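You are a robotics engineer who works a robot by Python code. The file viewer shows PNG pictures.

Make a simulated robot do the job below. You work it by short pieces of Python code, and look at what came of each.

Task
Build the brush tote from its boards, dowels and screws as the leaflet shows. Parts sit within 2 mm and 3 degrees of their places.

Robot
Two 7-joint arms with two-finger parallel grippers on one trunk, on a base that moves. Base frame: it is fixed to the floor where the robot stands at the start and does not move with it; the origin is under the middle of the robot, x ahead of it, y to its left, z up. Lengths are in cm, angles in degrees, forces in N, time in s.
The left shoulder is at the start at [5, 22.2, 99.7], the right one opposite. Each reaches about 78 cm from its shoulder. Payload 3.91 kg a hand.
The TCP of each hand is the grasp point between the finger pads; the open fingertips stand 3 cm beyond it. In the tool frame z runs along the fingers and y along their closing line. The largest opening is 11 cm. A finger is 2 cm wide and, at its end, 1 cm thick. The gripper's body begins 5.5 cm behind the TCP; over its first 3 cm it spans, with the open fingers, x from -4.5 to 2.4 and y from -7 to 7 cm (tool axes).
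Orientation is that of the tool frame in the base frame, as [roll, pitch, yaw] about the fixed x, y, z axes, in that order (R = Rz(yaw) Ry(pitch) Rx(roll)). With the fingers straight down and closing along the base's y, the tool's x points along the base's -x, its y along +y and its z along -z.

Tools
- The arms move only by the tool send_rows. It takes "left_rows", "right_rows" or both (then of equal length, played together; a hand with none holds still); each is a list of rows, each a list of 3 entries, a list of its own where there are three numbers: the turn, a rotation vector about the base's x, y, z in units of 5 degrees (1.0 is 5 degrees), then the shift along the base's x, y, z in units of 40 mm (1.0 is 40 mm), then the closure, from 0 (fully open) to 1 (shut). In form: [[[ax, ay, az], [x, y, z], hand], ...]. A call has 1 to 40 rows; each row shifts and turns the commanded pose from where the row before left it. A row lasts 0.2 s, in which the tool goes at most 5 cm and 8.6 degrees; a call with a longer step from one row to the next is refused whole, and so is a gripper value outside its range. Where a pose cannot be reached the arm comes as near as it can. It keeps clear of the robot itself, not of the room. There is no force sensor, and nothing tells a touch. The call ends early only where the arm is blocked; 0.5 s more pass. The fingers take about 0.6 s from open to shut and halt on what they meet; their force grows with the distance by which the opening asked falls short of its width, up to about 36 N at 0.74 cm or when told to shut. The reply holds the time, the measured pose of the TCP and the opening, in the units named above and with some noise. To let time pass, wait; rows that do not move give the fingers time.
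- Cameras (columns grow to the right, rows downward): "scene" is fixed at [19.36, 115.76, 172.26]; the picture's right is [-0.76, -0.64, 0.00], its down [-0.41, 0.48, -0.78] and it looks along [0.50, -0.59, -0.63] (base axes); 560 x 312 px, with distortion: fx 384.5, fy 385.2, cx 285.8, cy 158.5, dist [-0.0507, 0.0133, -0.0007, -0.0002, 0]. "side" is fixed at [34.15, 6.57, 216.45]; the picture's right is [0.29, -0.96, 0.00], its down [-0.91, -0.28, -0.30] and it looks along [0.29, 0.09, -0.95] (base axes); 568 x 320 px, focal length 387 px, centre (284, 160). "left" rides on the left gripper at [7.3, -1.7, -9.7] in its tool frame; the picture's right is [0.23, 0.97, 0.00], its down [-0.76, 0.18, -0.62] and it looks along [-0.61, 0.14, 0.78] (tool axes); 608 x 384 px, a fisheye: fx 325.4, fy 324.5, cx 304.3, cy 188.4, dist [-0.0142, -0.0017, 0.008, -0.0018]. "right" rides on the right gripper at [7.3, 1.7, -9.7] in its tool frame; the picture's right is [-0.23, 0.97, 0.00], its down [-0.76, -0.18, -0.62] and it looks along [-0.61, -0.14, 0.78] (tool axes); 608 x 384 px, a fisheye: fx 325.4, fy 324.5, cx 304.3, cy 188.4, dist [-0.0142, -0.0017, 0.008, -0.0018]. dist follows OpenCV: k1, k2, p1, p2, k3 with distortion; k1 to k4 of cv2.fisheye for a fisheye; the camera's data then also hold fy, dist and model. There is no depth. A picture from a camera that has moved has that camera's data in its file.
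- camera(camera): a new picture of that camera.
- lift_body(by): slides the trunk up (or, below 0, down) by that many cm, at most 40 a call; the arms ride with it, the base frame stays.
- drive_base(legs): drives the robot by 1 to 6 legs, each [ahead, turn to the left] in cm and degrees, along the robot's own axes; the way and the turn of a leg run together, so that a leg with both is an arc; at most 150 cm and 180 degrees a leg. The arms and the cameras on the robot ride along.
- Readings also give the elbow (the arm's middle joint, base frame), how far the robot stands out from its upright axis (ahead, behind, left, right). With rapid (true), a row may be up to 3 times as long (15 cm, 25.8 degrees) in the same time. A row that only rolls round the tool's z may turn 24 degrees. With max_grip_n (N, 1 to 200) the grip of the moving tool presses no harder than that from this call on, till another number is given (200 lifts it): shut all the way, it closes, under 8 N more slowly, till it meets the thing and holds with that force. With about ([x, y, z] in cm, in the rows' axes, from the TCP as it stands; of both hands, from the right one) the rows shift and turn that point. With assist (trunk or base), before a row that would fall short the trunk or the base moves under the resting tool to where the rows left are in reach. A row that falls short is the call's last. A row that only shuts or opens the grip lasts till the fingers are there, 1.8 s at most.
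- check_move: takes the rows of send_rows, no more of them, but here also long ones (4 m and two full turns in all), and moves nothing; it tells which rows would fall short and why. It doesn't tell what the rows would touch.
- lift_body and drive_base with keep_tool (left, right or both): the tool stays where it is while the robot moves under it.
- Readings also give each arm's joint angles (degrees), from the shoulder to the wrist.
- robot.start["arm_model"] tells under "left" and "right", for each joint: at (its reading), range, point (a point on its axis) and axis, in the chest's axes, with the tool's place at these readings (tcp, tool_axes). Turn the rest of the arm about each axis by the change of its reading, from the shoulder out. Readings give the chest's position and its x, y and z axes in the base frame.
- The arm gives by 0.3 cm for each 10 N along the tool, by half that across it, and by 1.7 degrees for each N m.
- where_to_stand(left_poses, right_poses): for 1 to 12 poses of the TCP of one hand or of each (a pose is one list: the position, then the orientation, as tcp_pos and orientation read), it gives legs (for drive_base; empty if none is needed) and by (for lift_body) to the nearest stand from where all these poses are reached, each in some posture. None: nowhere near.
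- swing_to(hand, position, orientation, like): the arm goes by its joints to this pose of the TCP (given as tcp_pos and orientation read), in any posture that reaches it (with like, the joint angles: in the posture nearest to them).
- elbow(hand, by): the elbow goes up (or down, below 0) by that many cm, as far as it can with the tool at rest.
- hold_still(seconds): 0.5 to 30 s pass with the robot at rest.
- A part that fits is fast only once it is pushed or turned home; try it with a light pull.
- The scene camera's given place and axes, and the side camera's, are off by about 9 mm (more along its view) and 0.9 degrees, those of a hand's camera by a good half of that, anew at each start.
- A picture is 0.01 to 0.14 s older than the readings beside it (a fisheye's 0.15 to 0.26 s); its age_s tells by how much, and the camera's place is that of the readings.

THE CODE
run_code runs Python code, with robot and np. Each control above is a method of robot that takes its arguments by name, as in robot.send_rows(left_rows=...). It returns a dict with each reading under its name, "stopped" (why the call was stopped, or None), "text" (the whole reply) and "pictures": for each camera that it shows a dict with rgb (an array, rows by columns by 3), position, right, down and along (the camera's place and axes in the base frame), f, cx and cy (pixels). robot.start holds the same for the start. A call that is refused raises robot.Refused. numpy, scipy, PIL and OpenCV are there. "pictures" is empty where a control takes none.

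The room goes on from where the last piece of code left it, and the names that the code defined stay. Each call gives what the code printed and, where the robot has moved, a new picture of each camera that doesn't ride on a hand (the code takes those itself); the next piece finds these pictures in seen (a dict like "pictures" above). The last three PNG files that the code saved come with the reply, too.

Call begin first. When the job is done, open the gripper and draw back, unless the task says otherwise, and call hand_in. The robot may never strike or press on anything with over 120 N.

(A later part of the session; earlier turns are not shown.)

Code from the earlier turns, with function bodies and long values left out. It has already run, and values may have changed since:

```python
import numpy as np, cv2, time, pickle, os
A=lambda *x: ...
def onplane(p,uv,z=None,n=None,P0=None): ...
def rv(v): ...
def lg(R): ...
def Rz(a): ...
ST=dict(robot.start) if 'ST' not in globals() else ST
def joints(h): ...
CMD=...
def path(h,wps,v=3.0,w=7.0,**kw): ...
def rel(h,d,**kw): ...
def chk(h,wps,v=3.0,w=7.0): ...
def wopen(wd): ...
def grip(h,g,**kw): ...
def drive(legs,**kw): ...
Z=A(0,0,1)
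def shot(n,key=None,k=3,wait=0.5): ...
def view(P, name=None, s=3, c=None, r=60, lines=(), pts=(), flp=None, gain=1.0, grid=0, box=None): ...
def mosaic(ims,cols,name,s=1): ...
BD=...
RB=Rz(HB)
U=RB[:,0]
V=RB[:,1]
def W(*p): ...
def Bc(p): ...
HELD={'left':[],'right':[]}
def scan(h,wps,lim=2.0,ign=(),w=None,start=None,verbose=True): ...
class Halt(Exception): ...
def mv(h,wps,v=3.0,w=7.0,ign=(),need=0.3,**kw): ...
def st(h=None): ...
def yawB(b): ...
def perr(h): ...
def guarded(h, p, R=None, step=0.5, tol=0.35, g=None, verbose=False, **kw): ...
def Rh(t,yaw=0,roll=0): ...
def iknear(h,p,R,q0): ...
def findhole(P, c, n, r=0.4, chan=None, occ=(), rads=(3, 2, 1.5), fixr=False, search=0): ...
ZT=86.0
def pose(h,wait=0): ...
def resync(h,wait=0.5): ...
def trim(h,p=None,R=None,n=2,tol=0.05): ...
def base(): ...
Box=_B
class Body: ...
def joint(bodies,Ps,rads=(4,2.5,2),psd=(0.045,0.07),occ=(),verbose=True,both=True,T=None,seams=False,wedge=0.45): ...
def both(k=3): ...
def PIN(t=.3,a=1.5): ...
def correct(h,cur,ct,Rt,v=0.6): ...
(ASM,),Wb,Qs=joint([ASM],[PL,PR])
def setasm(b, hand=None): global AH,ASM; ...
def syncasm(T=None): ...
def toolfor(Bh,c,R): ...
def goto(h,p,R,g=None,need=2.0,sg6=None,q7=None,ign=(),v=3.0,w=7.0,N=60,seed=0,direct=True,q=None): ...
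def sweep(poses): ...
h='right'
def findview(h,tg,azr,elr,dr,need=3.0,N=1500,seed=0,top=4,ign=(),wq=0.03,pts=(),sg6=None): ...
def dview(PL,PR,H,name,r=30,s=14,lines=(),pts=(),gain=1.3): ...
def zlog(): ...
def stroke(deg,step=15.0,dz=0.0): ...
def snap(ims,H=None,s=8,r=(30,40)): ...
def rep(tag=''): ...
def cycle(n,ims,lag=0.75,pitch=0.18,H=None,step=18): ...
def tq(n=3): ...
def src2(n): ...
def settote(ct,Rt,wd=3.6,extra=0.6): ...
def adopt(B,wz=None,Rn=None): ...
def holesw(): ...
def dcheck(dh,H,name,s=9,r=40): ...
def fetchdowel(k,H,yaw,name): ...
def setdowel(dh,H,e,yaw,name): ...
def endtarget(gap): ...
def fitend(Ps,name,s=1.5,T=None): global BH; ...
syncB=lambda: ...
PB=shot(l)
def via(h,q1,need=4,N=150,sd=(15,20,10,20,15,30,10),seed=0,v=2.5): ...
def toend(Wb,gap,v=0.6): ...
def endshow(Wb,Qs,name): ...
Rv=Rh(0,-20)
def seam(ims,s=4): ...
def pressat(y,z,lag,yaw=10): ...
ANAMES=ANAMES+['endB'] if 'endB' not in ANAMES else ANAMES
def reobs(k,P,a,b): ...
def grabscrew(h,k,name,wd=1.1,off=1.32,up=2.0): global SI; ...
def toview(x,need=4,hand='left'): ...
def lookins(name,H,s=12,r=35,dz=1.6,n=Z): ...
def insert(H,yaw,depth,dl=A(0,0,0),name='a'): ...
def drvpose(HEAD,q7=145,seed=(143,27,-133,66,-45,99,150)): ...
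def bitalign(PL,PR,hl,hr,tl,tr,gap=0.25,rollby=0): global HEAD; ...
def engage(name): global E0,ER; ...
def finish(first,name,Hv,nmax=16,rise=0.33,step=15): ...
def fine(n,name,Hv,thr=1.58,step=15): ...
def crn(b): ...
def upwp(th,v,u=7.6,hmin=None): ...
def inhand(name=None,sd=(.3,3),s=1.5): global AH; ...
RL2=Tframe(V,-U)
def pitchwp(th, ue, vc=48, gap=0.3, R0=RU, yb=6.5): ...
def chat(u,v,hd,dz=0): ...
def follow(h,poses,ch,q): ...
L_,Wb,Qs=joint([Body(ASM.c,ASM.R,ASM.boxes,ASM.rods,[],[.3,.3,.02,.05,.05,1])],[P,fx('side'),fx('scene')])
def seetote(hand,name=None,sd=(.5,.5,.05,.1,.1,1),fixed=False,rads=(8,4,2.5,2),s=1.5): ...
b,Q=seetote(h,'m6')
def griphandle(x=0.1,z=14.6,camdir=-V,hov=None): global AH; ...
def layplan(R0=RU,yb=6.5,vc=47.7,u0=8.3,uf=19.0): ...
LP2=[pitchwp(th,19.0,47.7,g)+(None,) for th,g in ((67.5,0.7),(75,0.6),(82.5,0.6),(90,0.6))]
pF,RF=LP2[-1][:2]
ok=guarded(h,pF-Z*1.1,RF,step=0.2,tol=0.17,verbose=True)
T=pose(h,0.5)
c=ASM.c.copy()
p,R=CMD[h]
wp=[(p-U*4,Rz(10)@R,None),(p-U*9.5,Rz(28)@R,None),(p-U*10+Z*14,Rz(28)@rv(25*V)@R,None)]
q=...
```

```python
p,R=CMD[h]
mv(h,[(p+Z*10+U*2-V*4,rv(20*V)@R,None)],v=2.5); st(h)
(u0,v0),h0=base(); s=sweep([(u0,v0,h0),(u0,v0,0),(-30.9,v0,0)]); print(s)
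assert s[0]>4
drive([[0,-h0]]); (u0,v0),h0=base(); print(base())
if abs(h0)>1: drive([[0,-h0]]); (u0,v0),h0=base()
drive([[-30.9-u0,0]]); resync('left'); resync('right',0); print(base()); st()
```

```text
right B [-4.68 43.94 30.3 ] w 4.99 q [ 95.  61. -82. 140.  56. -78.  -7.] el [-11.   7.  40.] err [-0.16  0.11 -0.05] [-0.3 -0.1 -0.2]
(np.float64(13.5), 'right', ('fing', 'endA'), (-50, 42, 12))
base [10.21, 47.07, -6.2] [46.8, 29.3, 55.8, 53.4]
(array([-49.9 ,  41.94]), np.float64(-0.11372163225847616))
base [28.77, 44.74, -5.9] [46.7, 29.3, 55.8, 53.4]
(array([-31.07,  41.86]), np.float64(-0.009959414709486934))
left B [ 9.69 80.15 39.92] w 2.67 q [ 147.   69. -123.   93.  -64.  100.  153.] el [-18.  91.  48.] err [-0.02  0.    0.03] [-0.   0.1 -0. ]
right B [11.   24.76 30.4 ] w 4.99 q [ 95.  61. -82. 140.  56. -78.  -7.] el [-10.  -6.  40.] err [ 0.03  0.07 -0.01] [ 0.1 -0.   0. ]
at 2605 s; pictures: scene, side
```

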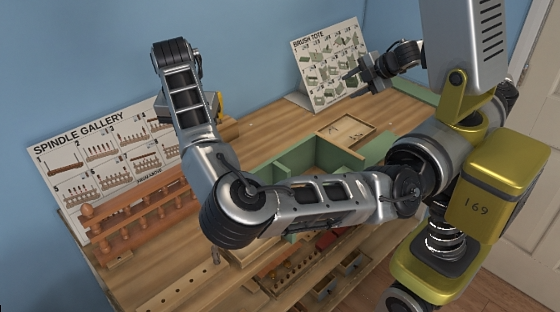

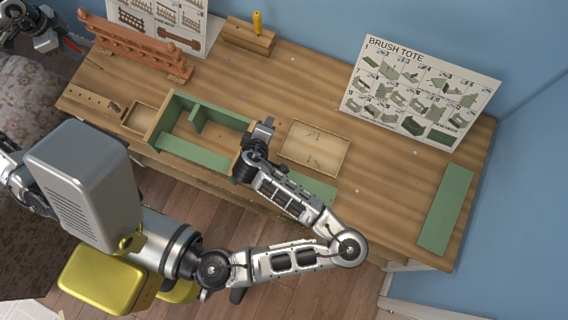

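```python
print(src2('findhole')); print(src2('circ_meas')); print(ASM.holes, src2('Body') if src2('Body') else '')
HA=ASM.pt((-14.8,-6.5,3.7)); HB_=ASM.pt((14.8,-6.5,3.7)); print(Bc(HA),Bc(HB_))
Rv=Rh(0,90)
goto(h,HA+Z*7-V*1,Rv,wopen(11),need=3); st(h)
PA=shot(h,k=3)
mv(h,[(HB_+Z*7-V*3,Rv,None)],v=3); st(h)
PB=shot(h,k=3)
L_,Wb,Qs=joint([Body(ASM.c,ASM.R,ASM.boxes,ASM.rods,[],[.5,.5,.05,.1,.1,1])],[PA,PB],rads=(8,4,2.5,2))
b=Wb[0]; print(Bc(b.c),lg(b.R@RL2.T)@RB)
mosaic([view(Q,None,1.5,lines=b.lines(Q,1),gain=1.1) for Q in Qs],2,'m8')
```

```text
lib13.py: def findhole(P,c,n,r=0.4,chan=None,occ=(),rads=(3,2,1.5),fixr=False,search=0):
    # centre of a round hole in the plane through c with normal n, from one picture
    c=A(c); n=unit(n); a=unit(np.cross(n,[1,0,0] if abs(n[0])<.9 else [0,1,0])); b=np.cross(n,a)
    if search: c=onplane(P,blob(P,proj(P,c)[0],search,'dark'),n=n,P0=c)[0]
    for rad in rads:
        m=circ_meas(P,c,n,r,rad,occ=occ,chan=chan)
        if len(m)<8: return None
        s=least_squares(lambda x:np.r_[((proj(P,c+a*x[0]+b*x[1]+m[:,:3]*(r+x[2]))-m[:,3:5])*m[:,5:7]).sum(1),x[2]*(300 if fixr else 5)],np.zeros(3),loss='soft_l1',f_scale=0.3)
        c=c+a*s.x[0]+b*s.x[1]; r=r+s.x[2]
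    return c,r,len(m),float(np.median(np.abs(s.fun)))

lib13.py: def circ_meas(P,c,n,r,rad=2.5,N=28,occ=(),chan=None,thr=1.5):
    im=imgf(P); X=circ(c,n,r,N)[:-1]; uv=proj(P,X); tg=np.roll(uv,-1,0)-np.roll(uv,1,0); tg/=np.linalg.norm(tg,axis=1)[:,None]; nr=np.c_[-tg[:,1],tg[:,0]]
    c2=proj(P,c)[0]; nr*=np.sign(((uv-c2)*nr).sum(1))[:,None]
    ok=(uv[:,0]>8)&(uv[:,0]<im.shape[1]-8)&(uv[:,1]>8)&(uv[:,1]<im.shape[0]-8)
    for b in occl(P,occ): ok&=~b.hit(P['position'],X,-0.1 if abs(b.d[0]-2.2)<1e-6 else 0.03)
    s=np.arange(-rad-2,rad+2.01,0.25); q=uv[:,None]+nr[:,None]*s[None,:,None]
    prof=np.stack([map_coordinates(im[...,k],[q[...,1],q[...,0]],order=1,mode='nearest') for k in range(3)],-1)
    if chan is None: gr=np.linalg.norm(gaussian_filter1d(prof,2.0,axis=1,order=1),axis=2)*4
    else: gr=gaussian_filter1d(prof@A(chan),2.0,axis=1,order=1)*4
    g2=np.where(np.abs(s)[None]<=rad,gr,-1e9); j=np.clip(g2.argmax(1),1,len(s)-2); I=np.arange(len(j)); gm,g0,gp=gr[I,j-1],gr[I,j],gr[I,j+1]
    ok&=(g0>thr)&(g0>=gm)&(g0>=gp); off=s[j]+0.125*(gm-gp)/np.minimum(gm-2*g0+gp,-1e-9)
    return np.c_[(X-A(c))/r,uv+nr*off[:,None],nr][ok]

Traceback (most recent call last):
  File "code358", line 1, in <module>
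    print(src2('findhole')); print(src2('circ_meas')); print(ASM.holes, src2('Body') if src2('Body') else '')
                                                                                        ~~~~^^^^^^^^
  File "code255", line 5, in src2
    f=globals()[n]; L=linecache.getlines(f.__code__.co_filename)
                                         ^^^^^^^^^^
AttributeError: type object 'Body' has no attribute '__code__'. Did you mean: '__doc__'?
at 2605 s; pictures: none, as the robot has not moved
```

```python
print(ASM.holes)
HA=ASM.pt((-14.8,-6.5,3.7)); HB_=ASM.pt((14.8,-6.5,3.7)); print(Bc(HA),Bc(HB_))
Rv=Rh(0,90)
goto(h,HA+Z*7-V*1,Rv,wopen(11),need=3); st(h)
PA=shot(h,k=3)
mv(h,[(HB_+Z*7-V*3,Rv,None)],v=3); st(h)
PB=shot(h,k=3)
L_,Wb,Qs=joint([Body(ASM.c,ASM.R,ASM.boxes,ASM.rods,[],[.5,.5,.05,.1,.1,1])],[PA,PB],rads=(8,4,2.5,2))
b=Wb[0]; print(Bc(b.c),lg(b.R@RL2.T)@RB)
mosaic([view(Q,None,1.5,lines=b.lines(Q,1),gain=1.1) for Q in Qs],2,'m8')
```

```text
[]
[14.41 33.01 13.  ] [14.31 62.61 13.  ]
right B [14.42 32.18 20.23] w 10.96 q [ 90.  30. -88.  95.  90. -92. -24.] el [ 1.  7. 38.] err [0.01 0.17 0.23] [-0.1 -0.1 -0.2]
Traceback (most recent call last):
  File "code359", line 6, in <module>
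    mv(h,[(HB_+Z*7-V*3,Rv,None)],v=3); st(h)
    ~~^^^^^^^^^^^^^^^^^^^^^^^^^^^^^^^
Halt: right hand would fall short: row 1 (row 1: joint 2 at its end (1 is at the shoulder); short by 0.9 cm and 0.0 degrees; no clear posture reaches the last pose from here; it does with the base 10.0 cm ahead and 0.0 to the left; it does with the tool turned by [-2.0, -15.0, 0.0] degrees about the base axes; with assist the robot looks for a place from which the rows are in reach)
at 2608 s; pictures: scene, side
```

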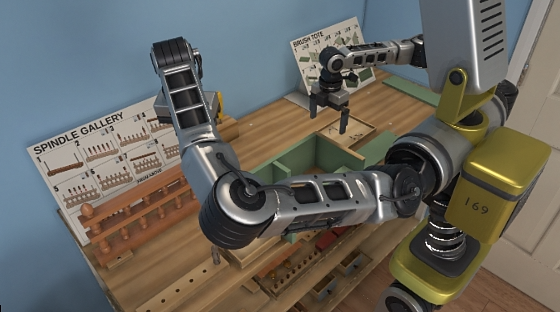

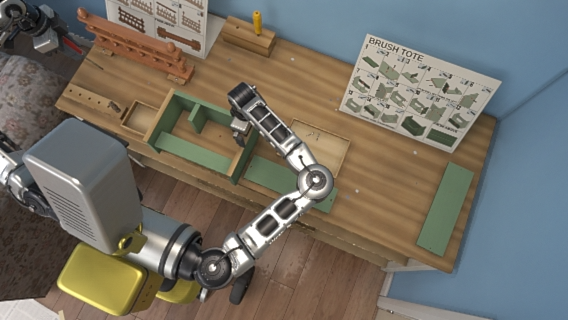

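```python
mv(h,[(HB_+Z*7-V*6,Rh(12,90),None)],v=3); st(h)
PB=shot(h,k=3)
L_,Wb,Qs=joint([Body(ASM.c,ASM.R,ASM.boxes,ASM.rods,[],[.5,.5,.05,.1,.1,1])],[PA,PB],rads=(8,4,2.5,2))
b=Wb[0]; print(Bc(b.c),lg(b.R@RL2.T)@RB)
mosaic([view(Q,None,1.5,lines=b.lines(Q,1),gain=1.1) for Q in Qs],2,'m8')
```

```text
right B [14.39 56.62 20.11] w 10.96 q [ 87.  -9. -85.  62.  89. -83. -19.] el [ 3. 27. 37.] err [0.09 0.02 0.11] [-0.3  0.3 -0.3]
  body 0 d [-0.02  0.    0.02  0.   -0.11  0.05] sd [0.03 0.03 0.03 0.05 0.06 0.06] n [329, 242]
  pics [array([ 0.02, -0.05, -0.04, -0.01,  0.  , -0.02]), array([-0.02,  0.05,  0.02, -0.02,  0.06, -0.01])] score 220
[18.03 47.82  6.52] [ 0.01 -0.11  0.25]
at 2611 s; pictures: scene, side, m8.png
```

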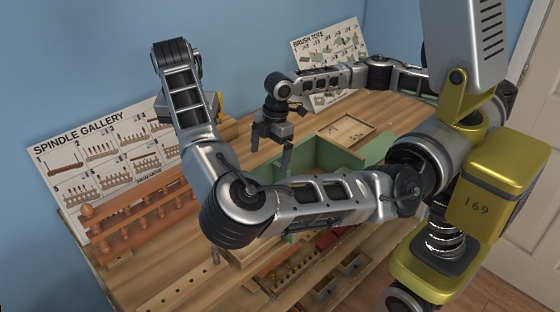

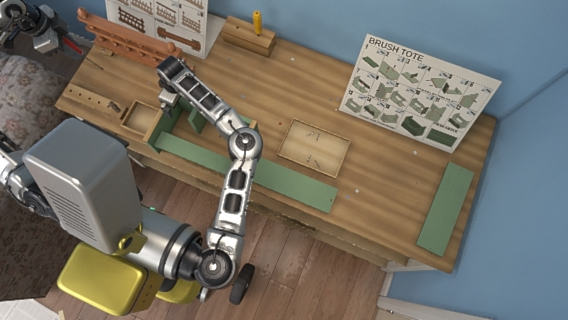

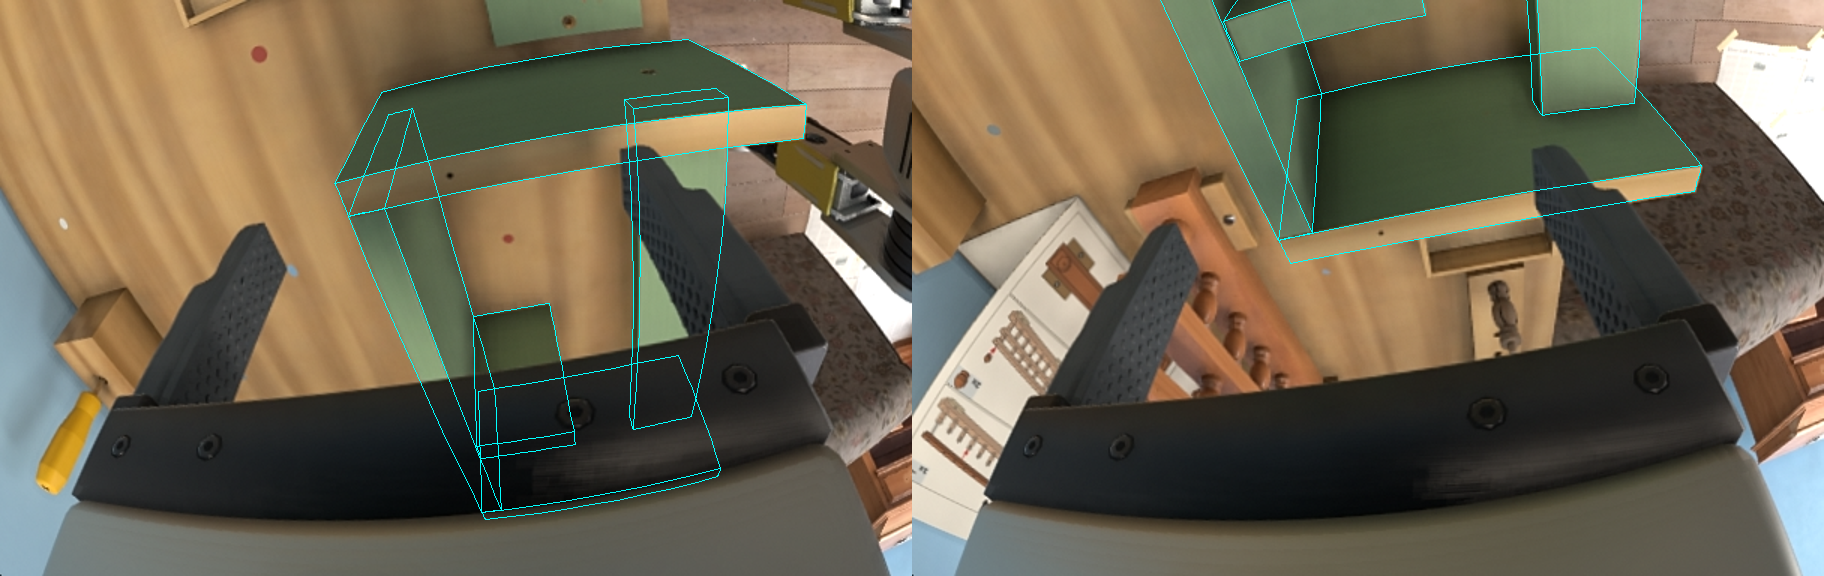

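```python
setasm(Body(W(18.04,47.82,6.5),Rz(0.25)@RL2,ASM.boxes,ASM.rods,[],PIN(.1,.3)))
for Q,x in zip(Qs,(-14.8,14.8)):
    r=findhole(Q,b.pt((x,-6.5,3.7)),Z,r=0.15,rads=(2,1.5,1.2)); print(b.loc(r[0]).round(3),r[1:])
sA=BD['sideA']; print(Bc(sA.c),yawB(sA))
e1=sA.c+V*14.8; e2=sA.c-V*14.8
mv(h,[(W(10,40,22),Rv,None),(W(7,24,19),Rv,None),(W(6.9,24,9),Rv,None)],v=3.5,need=1.5); P1=shot(h,k=3)
mv(h,[(W(6.9,0,8),Rv,None)],v=3.5); P2=shot(h,k=3)
SB0=Body(sA.c,sA.R,[Box((0,0,0),np.eye(3),(31.2,9,1.2))],[],[],[.5,.5,.03,.05,.05,1.5])
L_,Wb,Qs2=joint([SB0],[P1,P2],rads=(6,3,2),occ=[BD[n] for n in ANAMES])
sb=Wb[0]; print(Bc(sb.c),(RB.T@sb.R).round(3))
mosaic([view(Q,None,1.5,lines=sb.lines(Q,1),gain=1.1) for Q in Qs2],2,'m9')
```

```text
[-14.8   -6.5    3.68] (np.float64(0.09801367092980592), 28, 0.06393953813449774)
[14.83 -6.5   3.67] (np.float64(0.10251466782964816), 28, 0.0664454250719434)
[ 6.88 14.86  0.6 ] -89.85000000000001
  body 0 d [ 0.01 -0.01  0.04  0.03 -0.01 -0.39] sd [0.03 0.03 0.02 0.05 0.05 0.08] n [81, 97]
  pics [array([-0.03, -0.14, -0.07, -0.07,  0.01, -0.01]), array([ 0.03,  0.14, -0.03,  0.02,  0.  ,  0.  ])] score 70
[ 6.88 14.85  0.64] [[-0. -1.  0.]
 [-1.  0.  0.]
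 [-0. -0. -1.]]
at 2616 s; pictures: scene, side, m9.png
```

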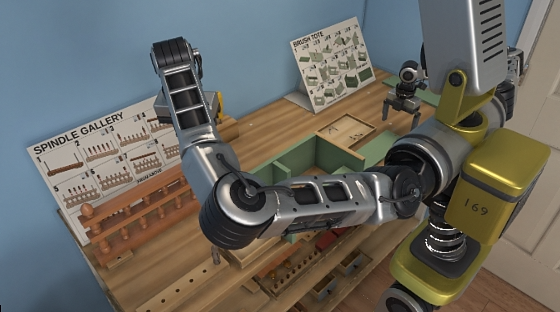

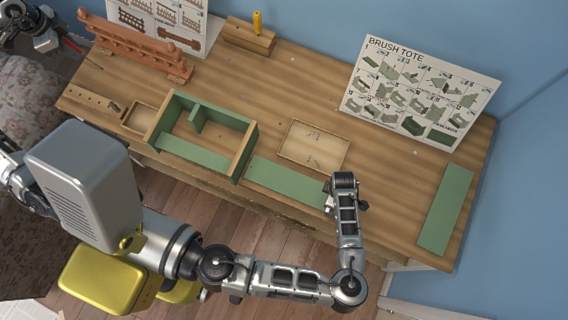

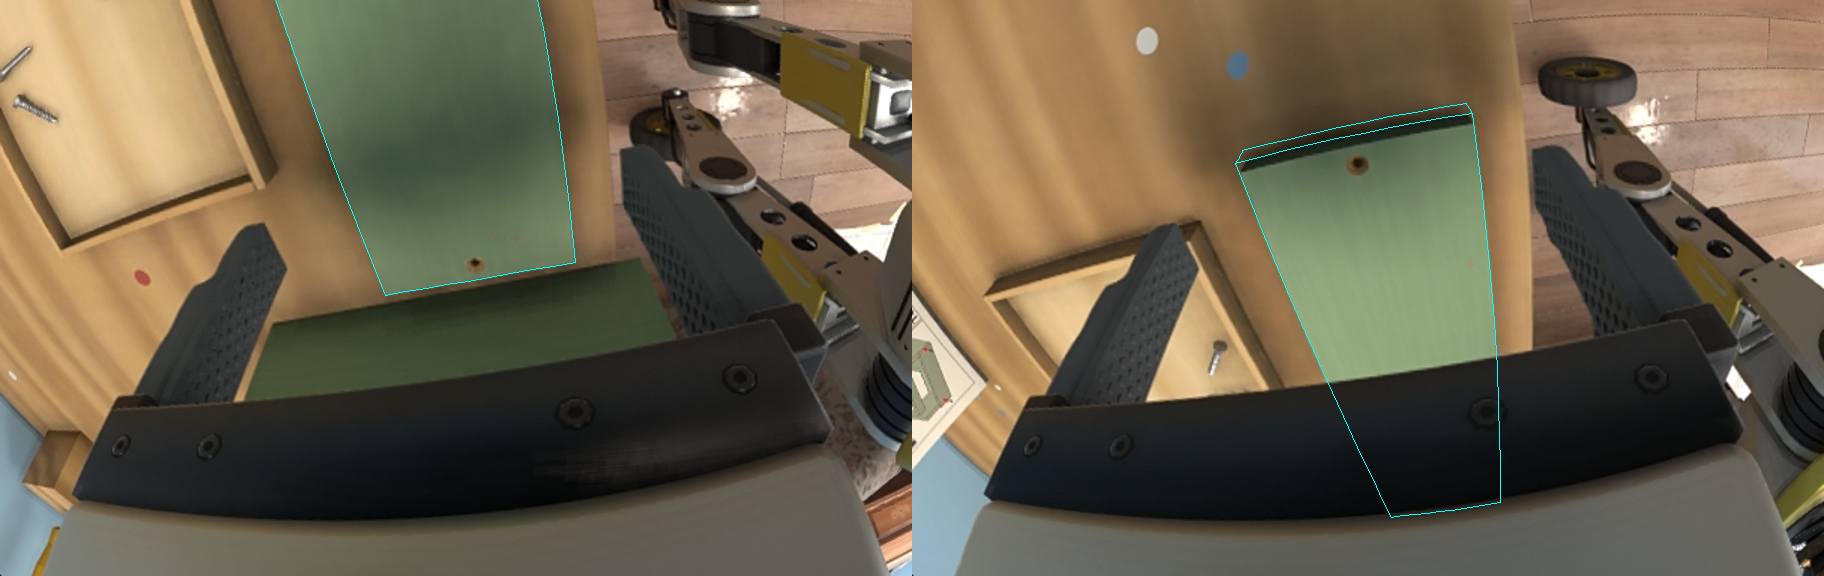

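```python
top=ZT+1.2
hs=[]
for P,uv in ((P1,(475/1.5,265/1.5)),(P2,((1357-912)/1.5,165/1.5))):
    c=onplane(P,A(uv),n=Z,P0=A(0,0,top))[0]; r=findhole(P,c,Z,r=0.4,rads=(3,2,1.5)); hs.append(r[0]); print(Bc(r[0]).round(2),r[1:])
print('spacing',np.linalg.norm(hs[0]-hs[1]))
for P,uvs in ((P1,[(386,294),(575,262)]),(P2,[(1239-912,173),(1473-912,124)])):
    print([Bc(onplane(P,A(uv)/1.5-0.5+1/3,n=Z,P0=A(0,0,top))[0]).round(2) for uv in uvs])
mosaic([view(P1,None,6,c=hs[0],r=(80,40),grid=10),view(P2,None,6,c=hs[1],r=(85,40),grid=10)],1,'n1')
```

```text
[ 6.92 29.95  1.2 ] (np.float64(0.3573428539116502), 25, 0.23197747352665932)
[6.82 0.4  1.2 ] (np.float64(0.38982993143471545), 26, 0.2597911707019957)
spacing 29.546694262950524
[array([11.46, 30.64,  1.2 ]), array([ 2.43, 30.71,  1.2 ])]
[array([11.34, -0.43,  1.2 ]), array([ 2.31, -0.4 ,  1.2 ])]
at 2616 s; pictures: n1.png
```

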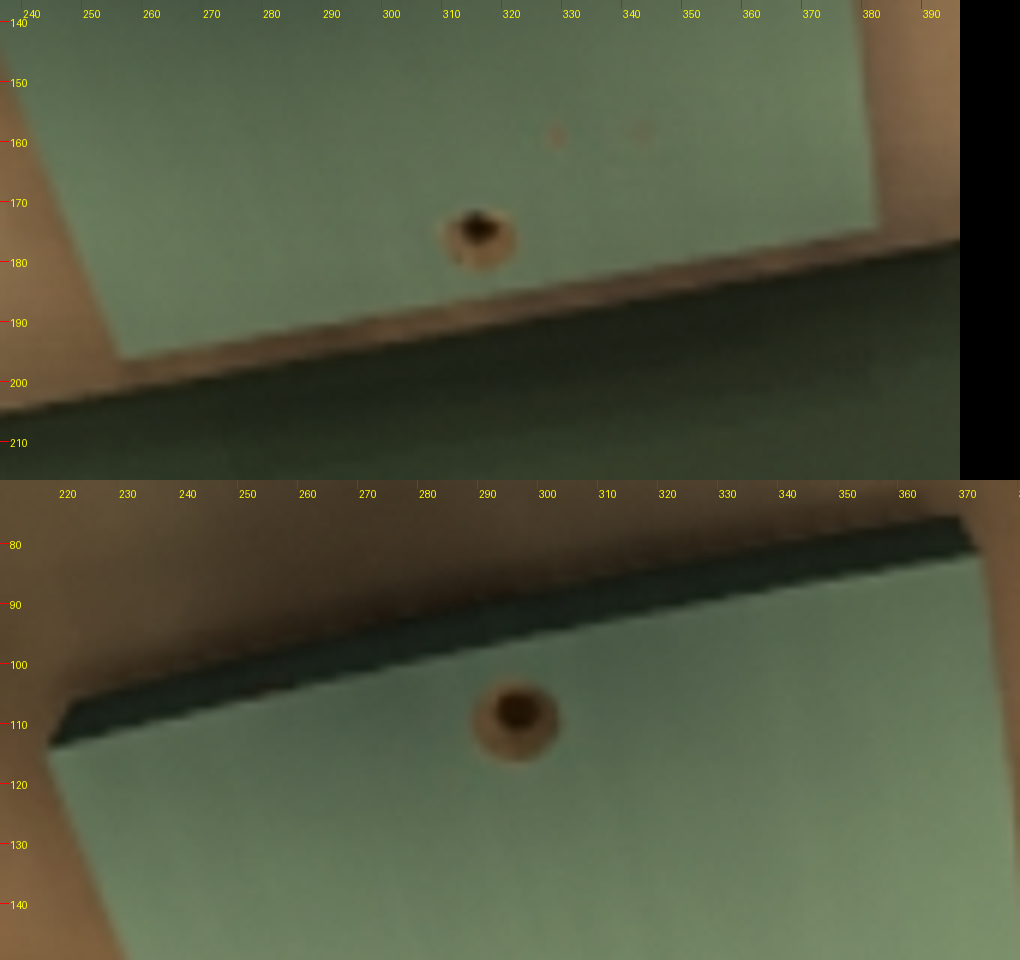

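```python
Rs=Rz(-0.2)@np.array([V,-U,Z]).T
SBOX=[Box((0,0,0),np.eye(3),(31.2,9,1.2))]; SHOLES=[(A(s*14.8,0,0.6),A(0,0,1),0.39) for s in(-1,1)]
SA=Body(W(6.88,15.16,0.6),Rs,SBOX,[],SHOLES,[.2,.2,.02,.05,.05,.5]); BD['sideA']=SA.wb()[0]
def pickside(name,S,z=3.3):
    xt=-S.R[:,0]*np.sign(S.R[:,0]@V); Rg=np.array([xt,np.cross(-Z,xt),-Z]).T; pg=S.c.copy(); pg[2]=S.c[2]-0.6+z
    mv(h,[(pg+Z*4,Rg,wopen(11))],v=3,need=0.5); trim(h,pg+Z*4,Rg)
    if not guarded(h,pg,Rg,step=0.8): raise Halt('contact')
    trim(h,pg,Rg); grip(h,wopen(9.6)); grip(h,1.0); p,R=pose(h,0.5); print('w',ST[h+'_grip_width'],perr(h))
    B=Body(R.T@(S.c-p),np.round(R.T@S.R),S.boxes,[],S.holes,[.15,.03,.1,.5,.7,.1],h); B.c[1]=0; print(B.c)
    HELD[h]=[(name,B.wb()[0])]; return B
BH=pickside('sideA',SA)
rel(h,Z*1.0,v=0.5); mv(h,[(CMD[h][0]+Z*15,None,None)],v=2,need=0.5); st(h)
P=shot(h,k=3); L_,Wb,Qs=joint([BH],[P],psd=(.001,.001)); view(Qs[0],'n2',1.5,lines=Wb[0].lines(Qs[0],1))
```

```text
w 8.92 [ 0.11 -0.01 -0.07]
[-0.05  0.    2.63]
  near: held:sideA/endA 1.3@0
right B [ 6.95 15.33 19.35] w 8.92 q [ 88.  65. -88. 119.  90. -91. -37.] el [-12.  -7.  38.] err [0.07 0.17 0.05] [-0.4  0.2  0. ]
  body 0 d [-0.    0.02  0.01 -0.08 -0.55  0.07] sd [0.15 0.01 0.02 0.48 0.19 0.07] n [42]
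  pics [array([ 0.,  0., -0., -0.,  0.,  0.])] score 18
at 2630 s; pictures: scene, side, n2.png
```

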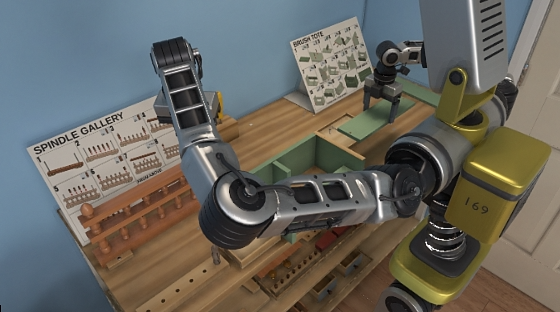

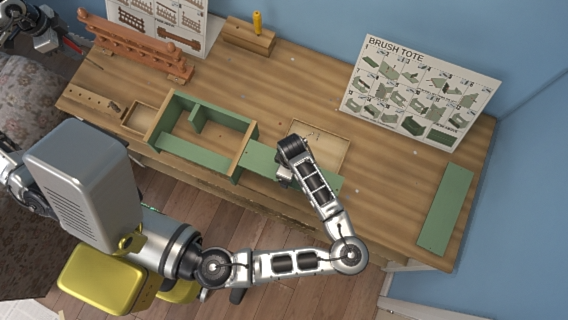

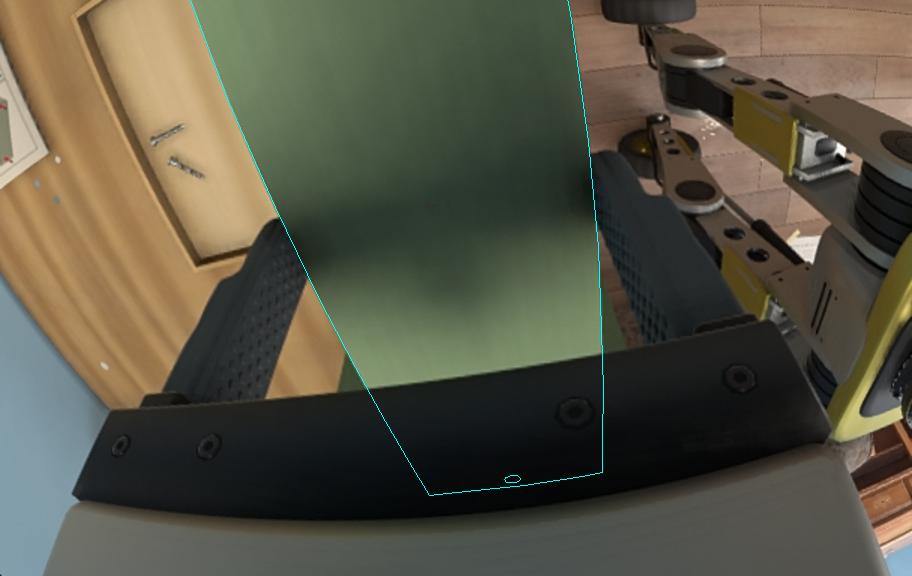

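```python
BH=Body(L_[0].c,L_[0].R,SBOX,[],SHOLES,[.15,.03,.1,.3,.7,.1],h); HELD[h]=[('sideA',BH.wb()[0])]
def sidetarget(sy):
    # sy=-1 front, +1 back
    zt=ASM.R[:,1]*sy; xt=ASM.R[:,0]*np.sign(ASM.R[:,0]@V); return ASM.pt((0,sy*7.1,3.7)),np.array([xt,np.cross(zt,xt),zt]).T
ct,Rt=sidetarget(-1); pF,RF=toolfor(BH,ct,Rt); print(Bc(pF),Bc(ct))
mv(h,[(pF+Z*3.5,RF,None),(pF+Z*0.8,RF,None,0.8)],v=2.5,need=0.5); trim(h,pF+Z*0.8,RF); st(h)
xs=findview('left',ASM.pt((15.6,-6.8,3.7)),(-125,-60),(15,55),(13,24),need=3.0,N=2500,pts=[ASM.pt((15.6,-6.8,-0.8)),ASM.pt((15.6,-6.8,8.2))],sg6=1)
```

```text
[14.36 47.77 16.23] [14.34 47.8  13.6 ]
  near: held:sideA/bottom 0.8@1, held:sideA/endA 0.8@1, held:sideA/endB 0.8@1, held:sideA/div 1.0@1, fing/bottom 1.1@1
right B [14.45 47.76 17.03] w 8.92 q [ 87.   1. -90.  73.  87. -89. -18.] el [ 4. 21. 37.] err [ 0.09 -0.01 -0.  ] [ 0.4  0.2 -0.4]
  cost 21.4 [19.5 70.3 18.9] z [ 0.21 -0.45 -0.87] q [ 112.   60. -126.   90.  -55.   52.  141.] az,el,d [-83.  32.  18.] cl 3.1
  cost 22.5 [21.8 70.4 17.5] z [ 0.08 -0.56 -0.83] q [ 103.   52. -123.   73.  -39.   62.  132.] az,el,d [-94.  28.  18.] cl 3.1
  cost 22.8 [ 9.7 70.7 19.8] z [-0.31 -0.06 -0.95] q [ 114.   53. -124.   96.  -63.   87.   61.] az,el,d [-106.   44.   18.] cl 3.9
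  cost 22.9 [10.  68.1 22.6] z [-0.61 -0.63 -0.48] q [ 100.   49. -122.   69.  -22.  104.   68.] az,el,d [-95.  26.  16.] cl 3.3
at 2636 s; pictures: scene, side
```

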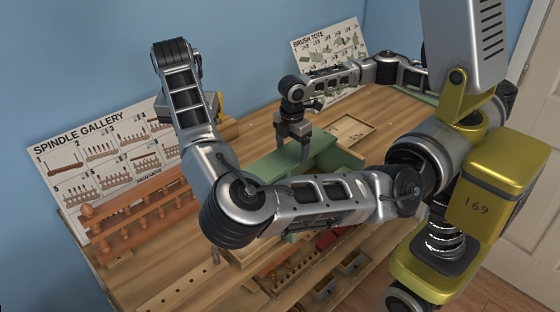

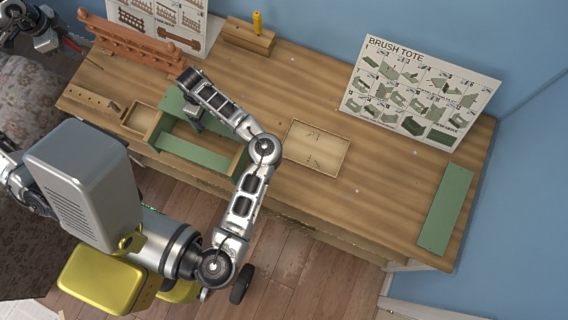

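```python
xs2=findview('left',ASM.pt((15.6,-7.7,1.5)),(-180,0),(58,85),(13,24),need=3.0,N=3000,pts=[ASM.pt((15.6,-7.7,-0.8)),ASM.pt((15.6,-7.7,8.2)),ASM.pt((15.6,-6.5,12))],sg6=1,top=6)
```

```text
cost 18.8 [23.5 65.6 18.2] z [-0.01  0.07 -1.  ] q [ 110.   29. -129.   72.  -66.   72.  157.] az,el,d [-104.   61.   15.] cl 3.0
  cost 22.5 [12.7 70.9 20.3] z [ 0.05  0.22 -0.97] q [ 117.   52. -124.  108.  -88.   82.   35.] az,el,d [-124.   68.   16.] cl 4.1
  cost 23.1 [22.  63.2 24.7] z [ 0.22  0.05 -0.97] q [ 121.   35. -126.   90.  -76.   68.  148.] az,el,d [-97.  71.  20.] cl 5.0
  cost 23.5 [24.4 66.2 21.9] z [-0.16  0.32 -0.93] q [ 109.   17. -131.   55.  -66.   91.  160.] az,el,d [-129.   74.   19.] cl 3.8
  cost 23.6 [16.3 67.8 22.3] z [-0.08  0.36 -0.93] q [ 113.   36. -120.   91.  -82.   93.   29.] az,el,d [-177.   62.   17.] cl 4.3
  cost 23.6 [14.3 70.7 19.8] z [ 0.07 -0.08 -0.99] q [ 115.   58. -121.  102.  -79.   72.   15.] az,el,d [-126.   62.   17.] cl 3.4
at 2636 s; pictures: none, as the robot has not moved
```

```python
toview(xs2[2],need=4)
def fitside(sy,name,Ps=None,s=1.5,S=None):
    Ps=both() if Ps is None else Ps
    L_,Wb,Qs=joint([Body(ASM.c,ASM.R,ASM.boxes,ASM.rods,[],PIN(.1,.3)),BH if S is None else S],Ps)
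    a,e=Wb
    for sx in(-1,1):
        cand=[e.pt((t*14.8,0,-0.6)) for t in(-1,1)]; pil=a.pt((sx*14.8,sy*6.5,3.7)); d=(min(cand,key=lambda c:np.linalg.norm(c-pil))-pil)@RB
        print('  hole at v=%.0f minus pilot: du %.2f dv %.2f gap %.2f'%(Bc(pil)[1],*d))
    if name: mosaic([view(Q,None,s,lines=a.lines(Q,1)+e.lines(Q,0),gain=1.2) for Q in Qs],2,name)
    return L_,Wb,Qs
L_,Wb,Qs=fitside(-1,'n3')
```

```text
left B [21.94 63.2  24.97] w 2.67 q [ 120.   36. -124.   90.  -78.   69.  148.] el [-4. 81. 49.] err [-0.08 -0.03  0.25] [-0.1 -0.1  0.3]
  body 0 d [ 0.01 -0.01 -0.09  0.12  0.05  0.02] sd [0.03 0.02 0.05 0.08 0.12 0.07] n [241, 74]
  body 1 d [-0.05 -0.    0.01  0.12  0.17  0.06] sd [0.05 0.01 0.01 0.23 0.13 0.05] n [140, 43]
  pics [array([-0.03,  0.04,  0.02, -0.01,  0.03, -0.03]), array([ 0.02,  0.  , -0.  ,  0.  , -0.02,  0.  ])] score 199
  hole at v=33 minus pilot: du -0.06 dv 0.09 gap 0.84
  hole at v=63 minus pilot: du 0.18 dv 0.09 gap 0.91
at 2640 s; pictures: scene, side, n3.png
```

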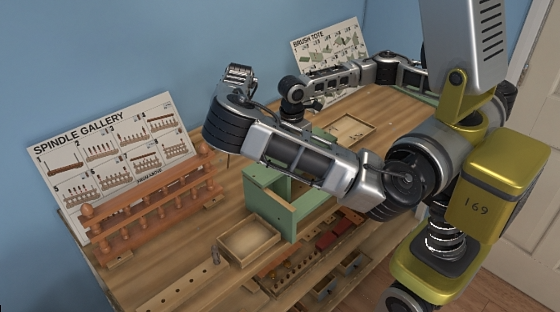

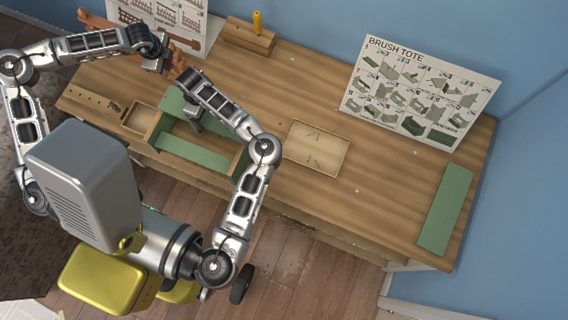

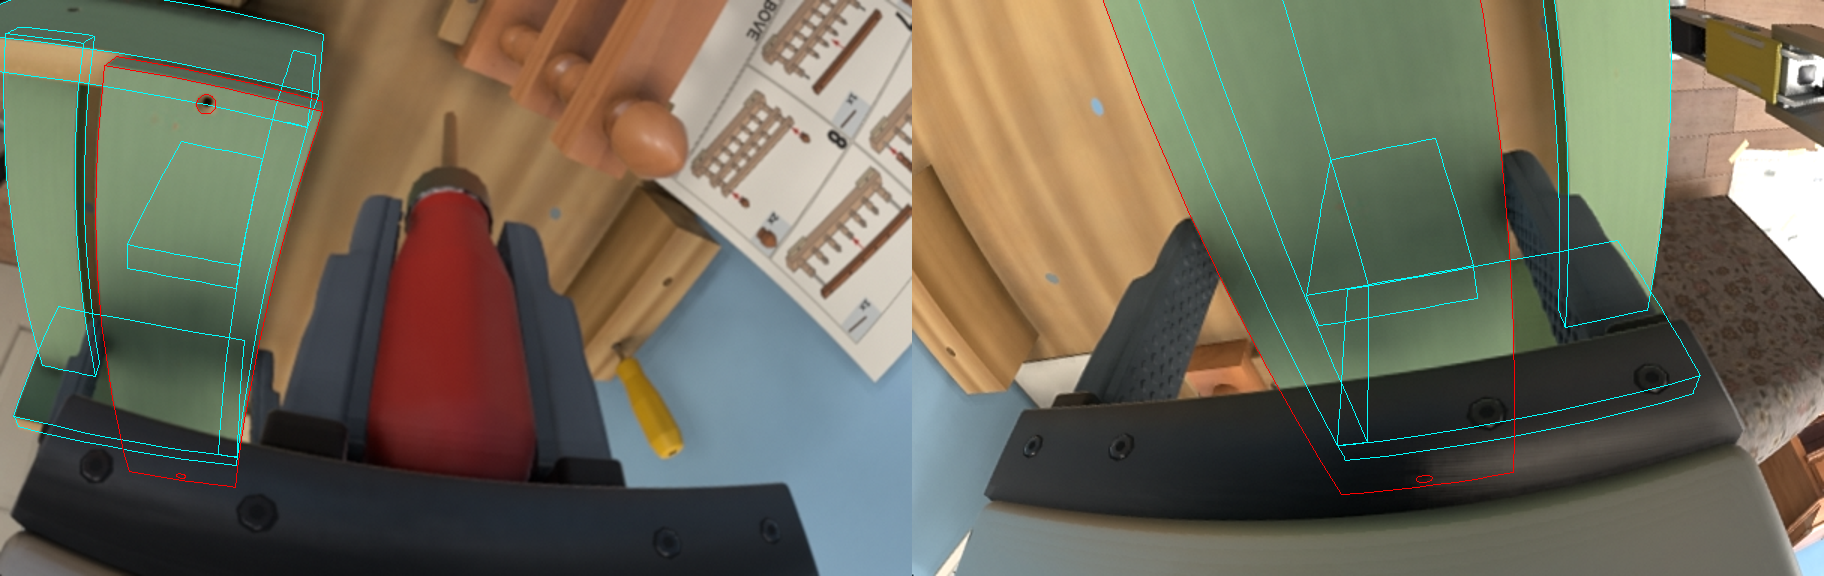

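```python
def sidefix(Wb,sy,gap):
    a,e=Wb; zt=a.R[:,1]*sy; xt=a.R[:,0]*np.sign(a.R[:,0]@V); Rt=np.array([xt,np.cross(zt,xt),zt]).T
    dR=lg(Rt@e.R.T); dR[:2]*=0.5
    correct(h,e,a.pt((0,sy*(7.1+gap),3.69)),rv(dR)@e.R,v=0.4)
sidefix(Wb,-1,0.25); st(h)
L_,Wb,Qs=fitside(-1,None)
```

```text
right B [14.4  47.69 16.48] w 8.92 q [ 86.   1. -90.  73.  87. -89. -18.] el [ 3. 21. 36.] err [ 0.1  -0.    0.07] [ 0.4  0.2 -0.4]
  body 0 d [ 0.   -0.01 -0.09  0.2  -0.02 -0.01] sd [0.03 0.02 0.05 0.09 0.12 0.07] n [238, 72]
  body 1 d [-0.11 -0.    0.01  0.1   0.21  0.09] sd [0.05 0.01 0.01 0.24 0.13 0.05] n [149, 44]
  pics [array([-0.03,  0.05,  0.01, -0.01,  0.05,  0.  ]), array([ 0.03,  0.01,  0.01,  0.  , -0.03, -0.03])] score 188
  hole at v=33 minus pilot: du 0.04 dv 0.02 gap 0.29
  hole at v=63 minus pilot: du 0.02 dv 0.02 gap 0.30
at 2641 s; pictures: scene, side
```

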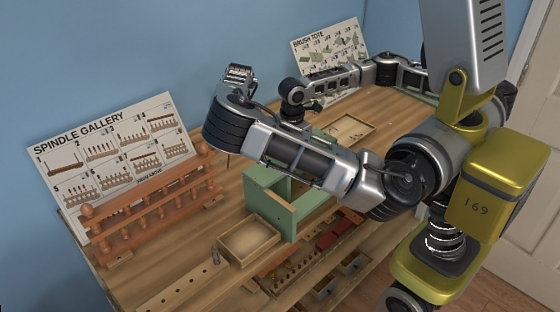

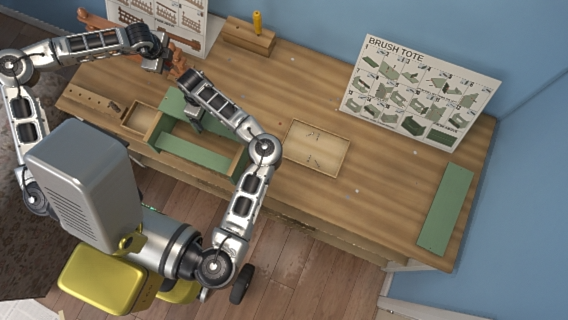

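```python
BH=Body(L_[1].c,L_[1].R,SBOX,[],SHOLES,[.15,.03,.1,.3,.7,.1],h)
rel(h,-Z*0.33-U*0.02,v=0.2); st(h)
L_,Wb,Qs=fitside(-1,None)
a,e=Wb; Q=Qs[0]
mosaic([view(Q,None,6,c=a.pt((15.6,-7,3.7)),r=(95,50),gain=1.3),view(Q,None,6,c=a.pt((15.6,-7,3.7)),r=(95,50),gain=1.3,lines=a.lines(Q,1)+e.lines(Q,0))],1,'n4')
```

```text
right B [14.32 47.59 16.31] w 8.92 q [ 86.   1. -91.  73.  87. -89. -18.] el [ 4. 21. 36.] err [ 0.04 -0.1   0.23] [ 0.1  0.3 -0.5]
  body 0 d [-0.01 -0.01 -0.1   0.19  0.   -0.04] sd [0.03 0.02 0.05 0.09 0.12 0.07] n [231, 74]
  body 1 d [-0.06  0.    0.    0.17 -0.08 -0.01] sd [0.05 0.01 0.01 0.24 0.13 0.05] n [149, 44]
  pics [array([-0.03,  0.05,  0.01, -0.03,  0.05, -0.03]), array([ 0.03,  0.01,  0.01,  0.03, -0.04,  0.01])] score 184
  hole at v=33 minus pilot: du 0.01 dv 0.03 gap 0.22
  hole at v=63 minus pilot: du -0.00 dv 0.03 gap 0.15
at 2642 s; pictures: scene, side, n4.png
```

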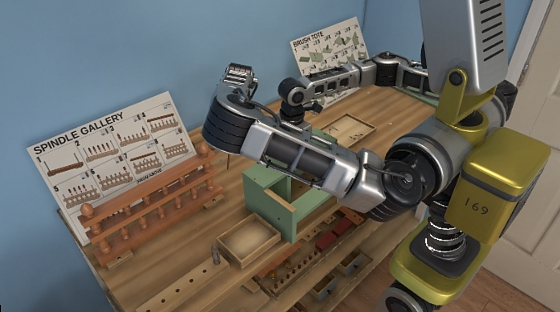

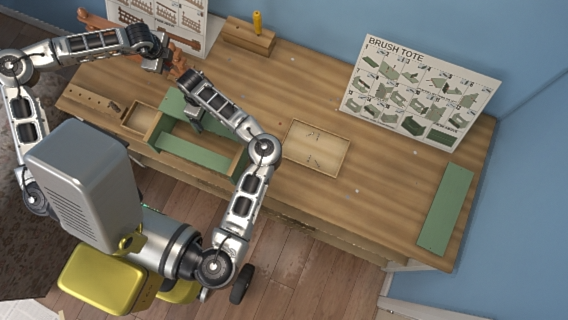

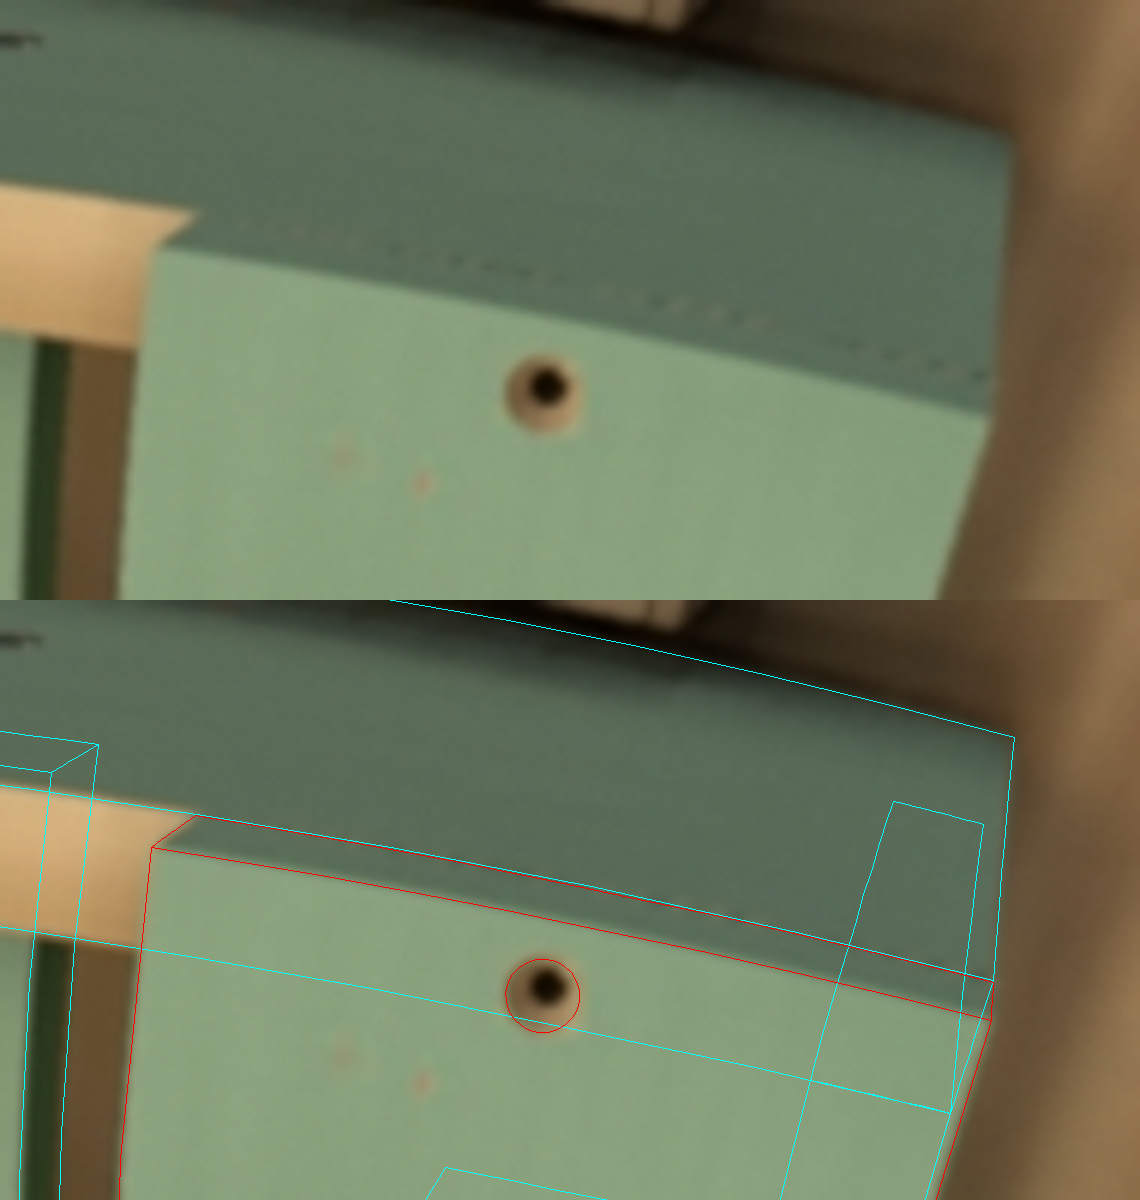

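```python
grip(h,wopen(9.3)); grip(h,wopen(9.8)); grip(h,wopen(10.8)); HELD[h]=[]
ct,Rt=sidetarget(-1); SA=Body(ct,Rt,SBOX,[],SHOLES,[.1,.1,.005,.02,.02,.4]); BD['sideA']=SA.wb()[0]
resync(h); rel(h,Z*3,v=0.7)
mv(h,[(ASM.pt((-14.8,-6.5,3.7))+Z*7+V*5,Rv,None)],v=2.5,need=1); st(h)
def fitrest(sy,S,name=None,Ps=None,s=1.5):
    Ps=both() if Ps is None else Ps
    L_,Wb,Qs=joint([Body(ASM.c,ASM.R,ASM.boxes,ASM.rods,[],[.15,.15,.005,.02,.02,.4]),S],Ps,psd=(0.08,0.15))
    a,e=Wb
    for sx in(-1,1):
        cand=[e.pt((t*14.8,0,-0.6)) for t in(-1,1)]; pil=a.pt((sx*14.8,sy*6.5,3.7)); d=(min(cand,key=lambda c:np.linalg.norm(c-pil))-pil)@RB
        print('  hole at v=%.0f minus pilot: du %.2f dv %.2f'%(Bc(pil)[1],*d[:2]))
    if name: mosaic([view(Q,None,s,lines=a.lines(Q,1)+e.lines(Q,0),gain=1.2) for Q in Qs],2,name)
    return L_,Wb,Qs
L_,Wb,Qs=fitrest(-1,SA,'n5')
a,e=Wb
mosaic([view(Qs[0],None,5,c=a.pt((15.6,-7,3.7)),r=(95,50),gain=1.3),view(Qs[1],None,5,c=a.pt((-15.6,-7,3.7)),r=(95,50),gain=1.3)],2,'n6')
```

```text
right B [14.32 38.14 20.05] w 10.76 q [ 90.  20. -88.  90.  90. -91. -20.] el [ 3. 12. 38.] err [-0.09  0.13  0.05] [0.2 0.  0. ]
  body 0 d [ 0.04  0.01 -0.   -0.   -0.01  0.14] sd [0.05 0.05 0.   0.02 0.02 0.1 ] n [258, 140]
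  body 1 d [-0.   -0.03  0.    0.    0.    0.06] sd [0.05 0.05 0.   0.02 0.02 0.1 ] n [159, 95]
  pics [array([ 0.  ,  0.04, -0.09, -0.08,  0.2 , -0.04]), array([-0.01, -0.02, -0.06,  0.11,  0.05,  0.  ])] score 244
  hole at v=33 minus pilot: du -0.06 dv -0.03
  hole at v=63 minus pilot: du -0.02 dv -0.03
at 2648 s; pictures: scene, side, n5.png, n6.png
```

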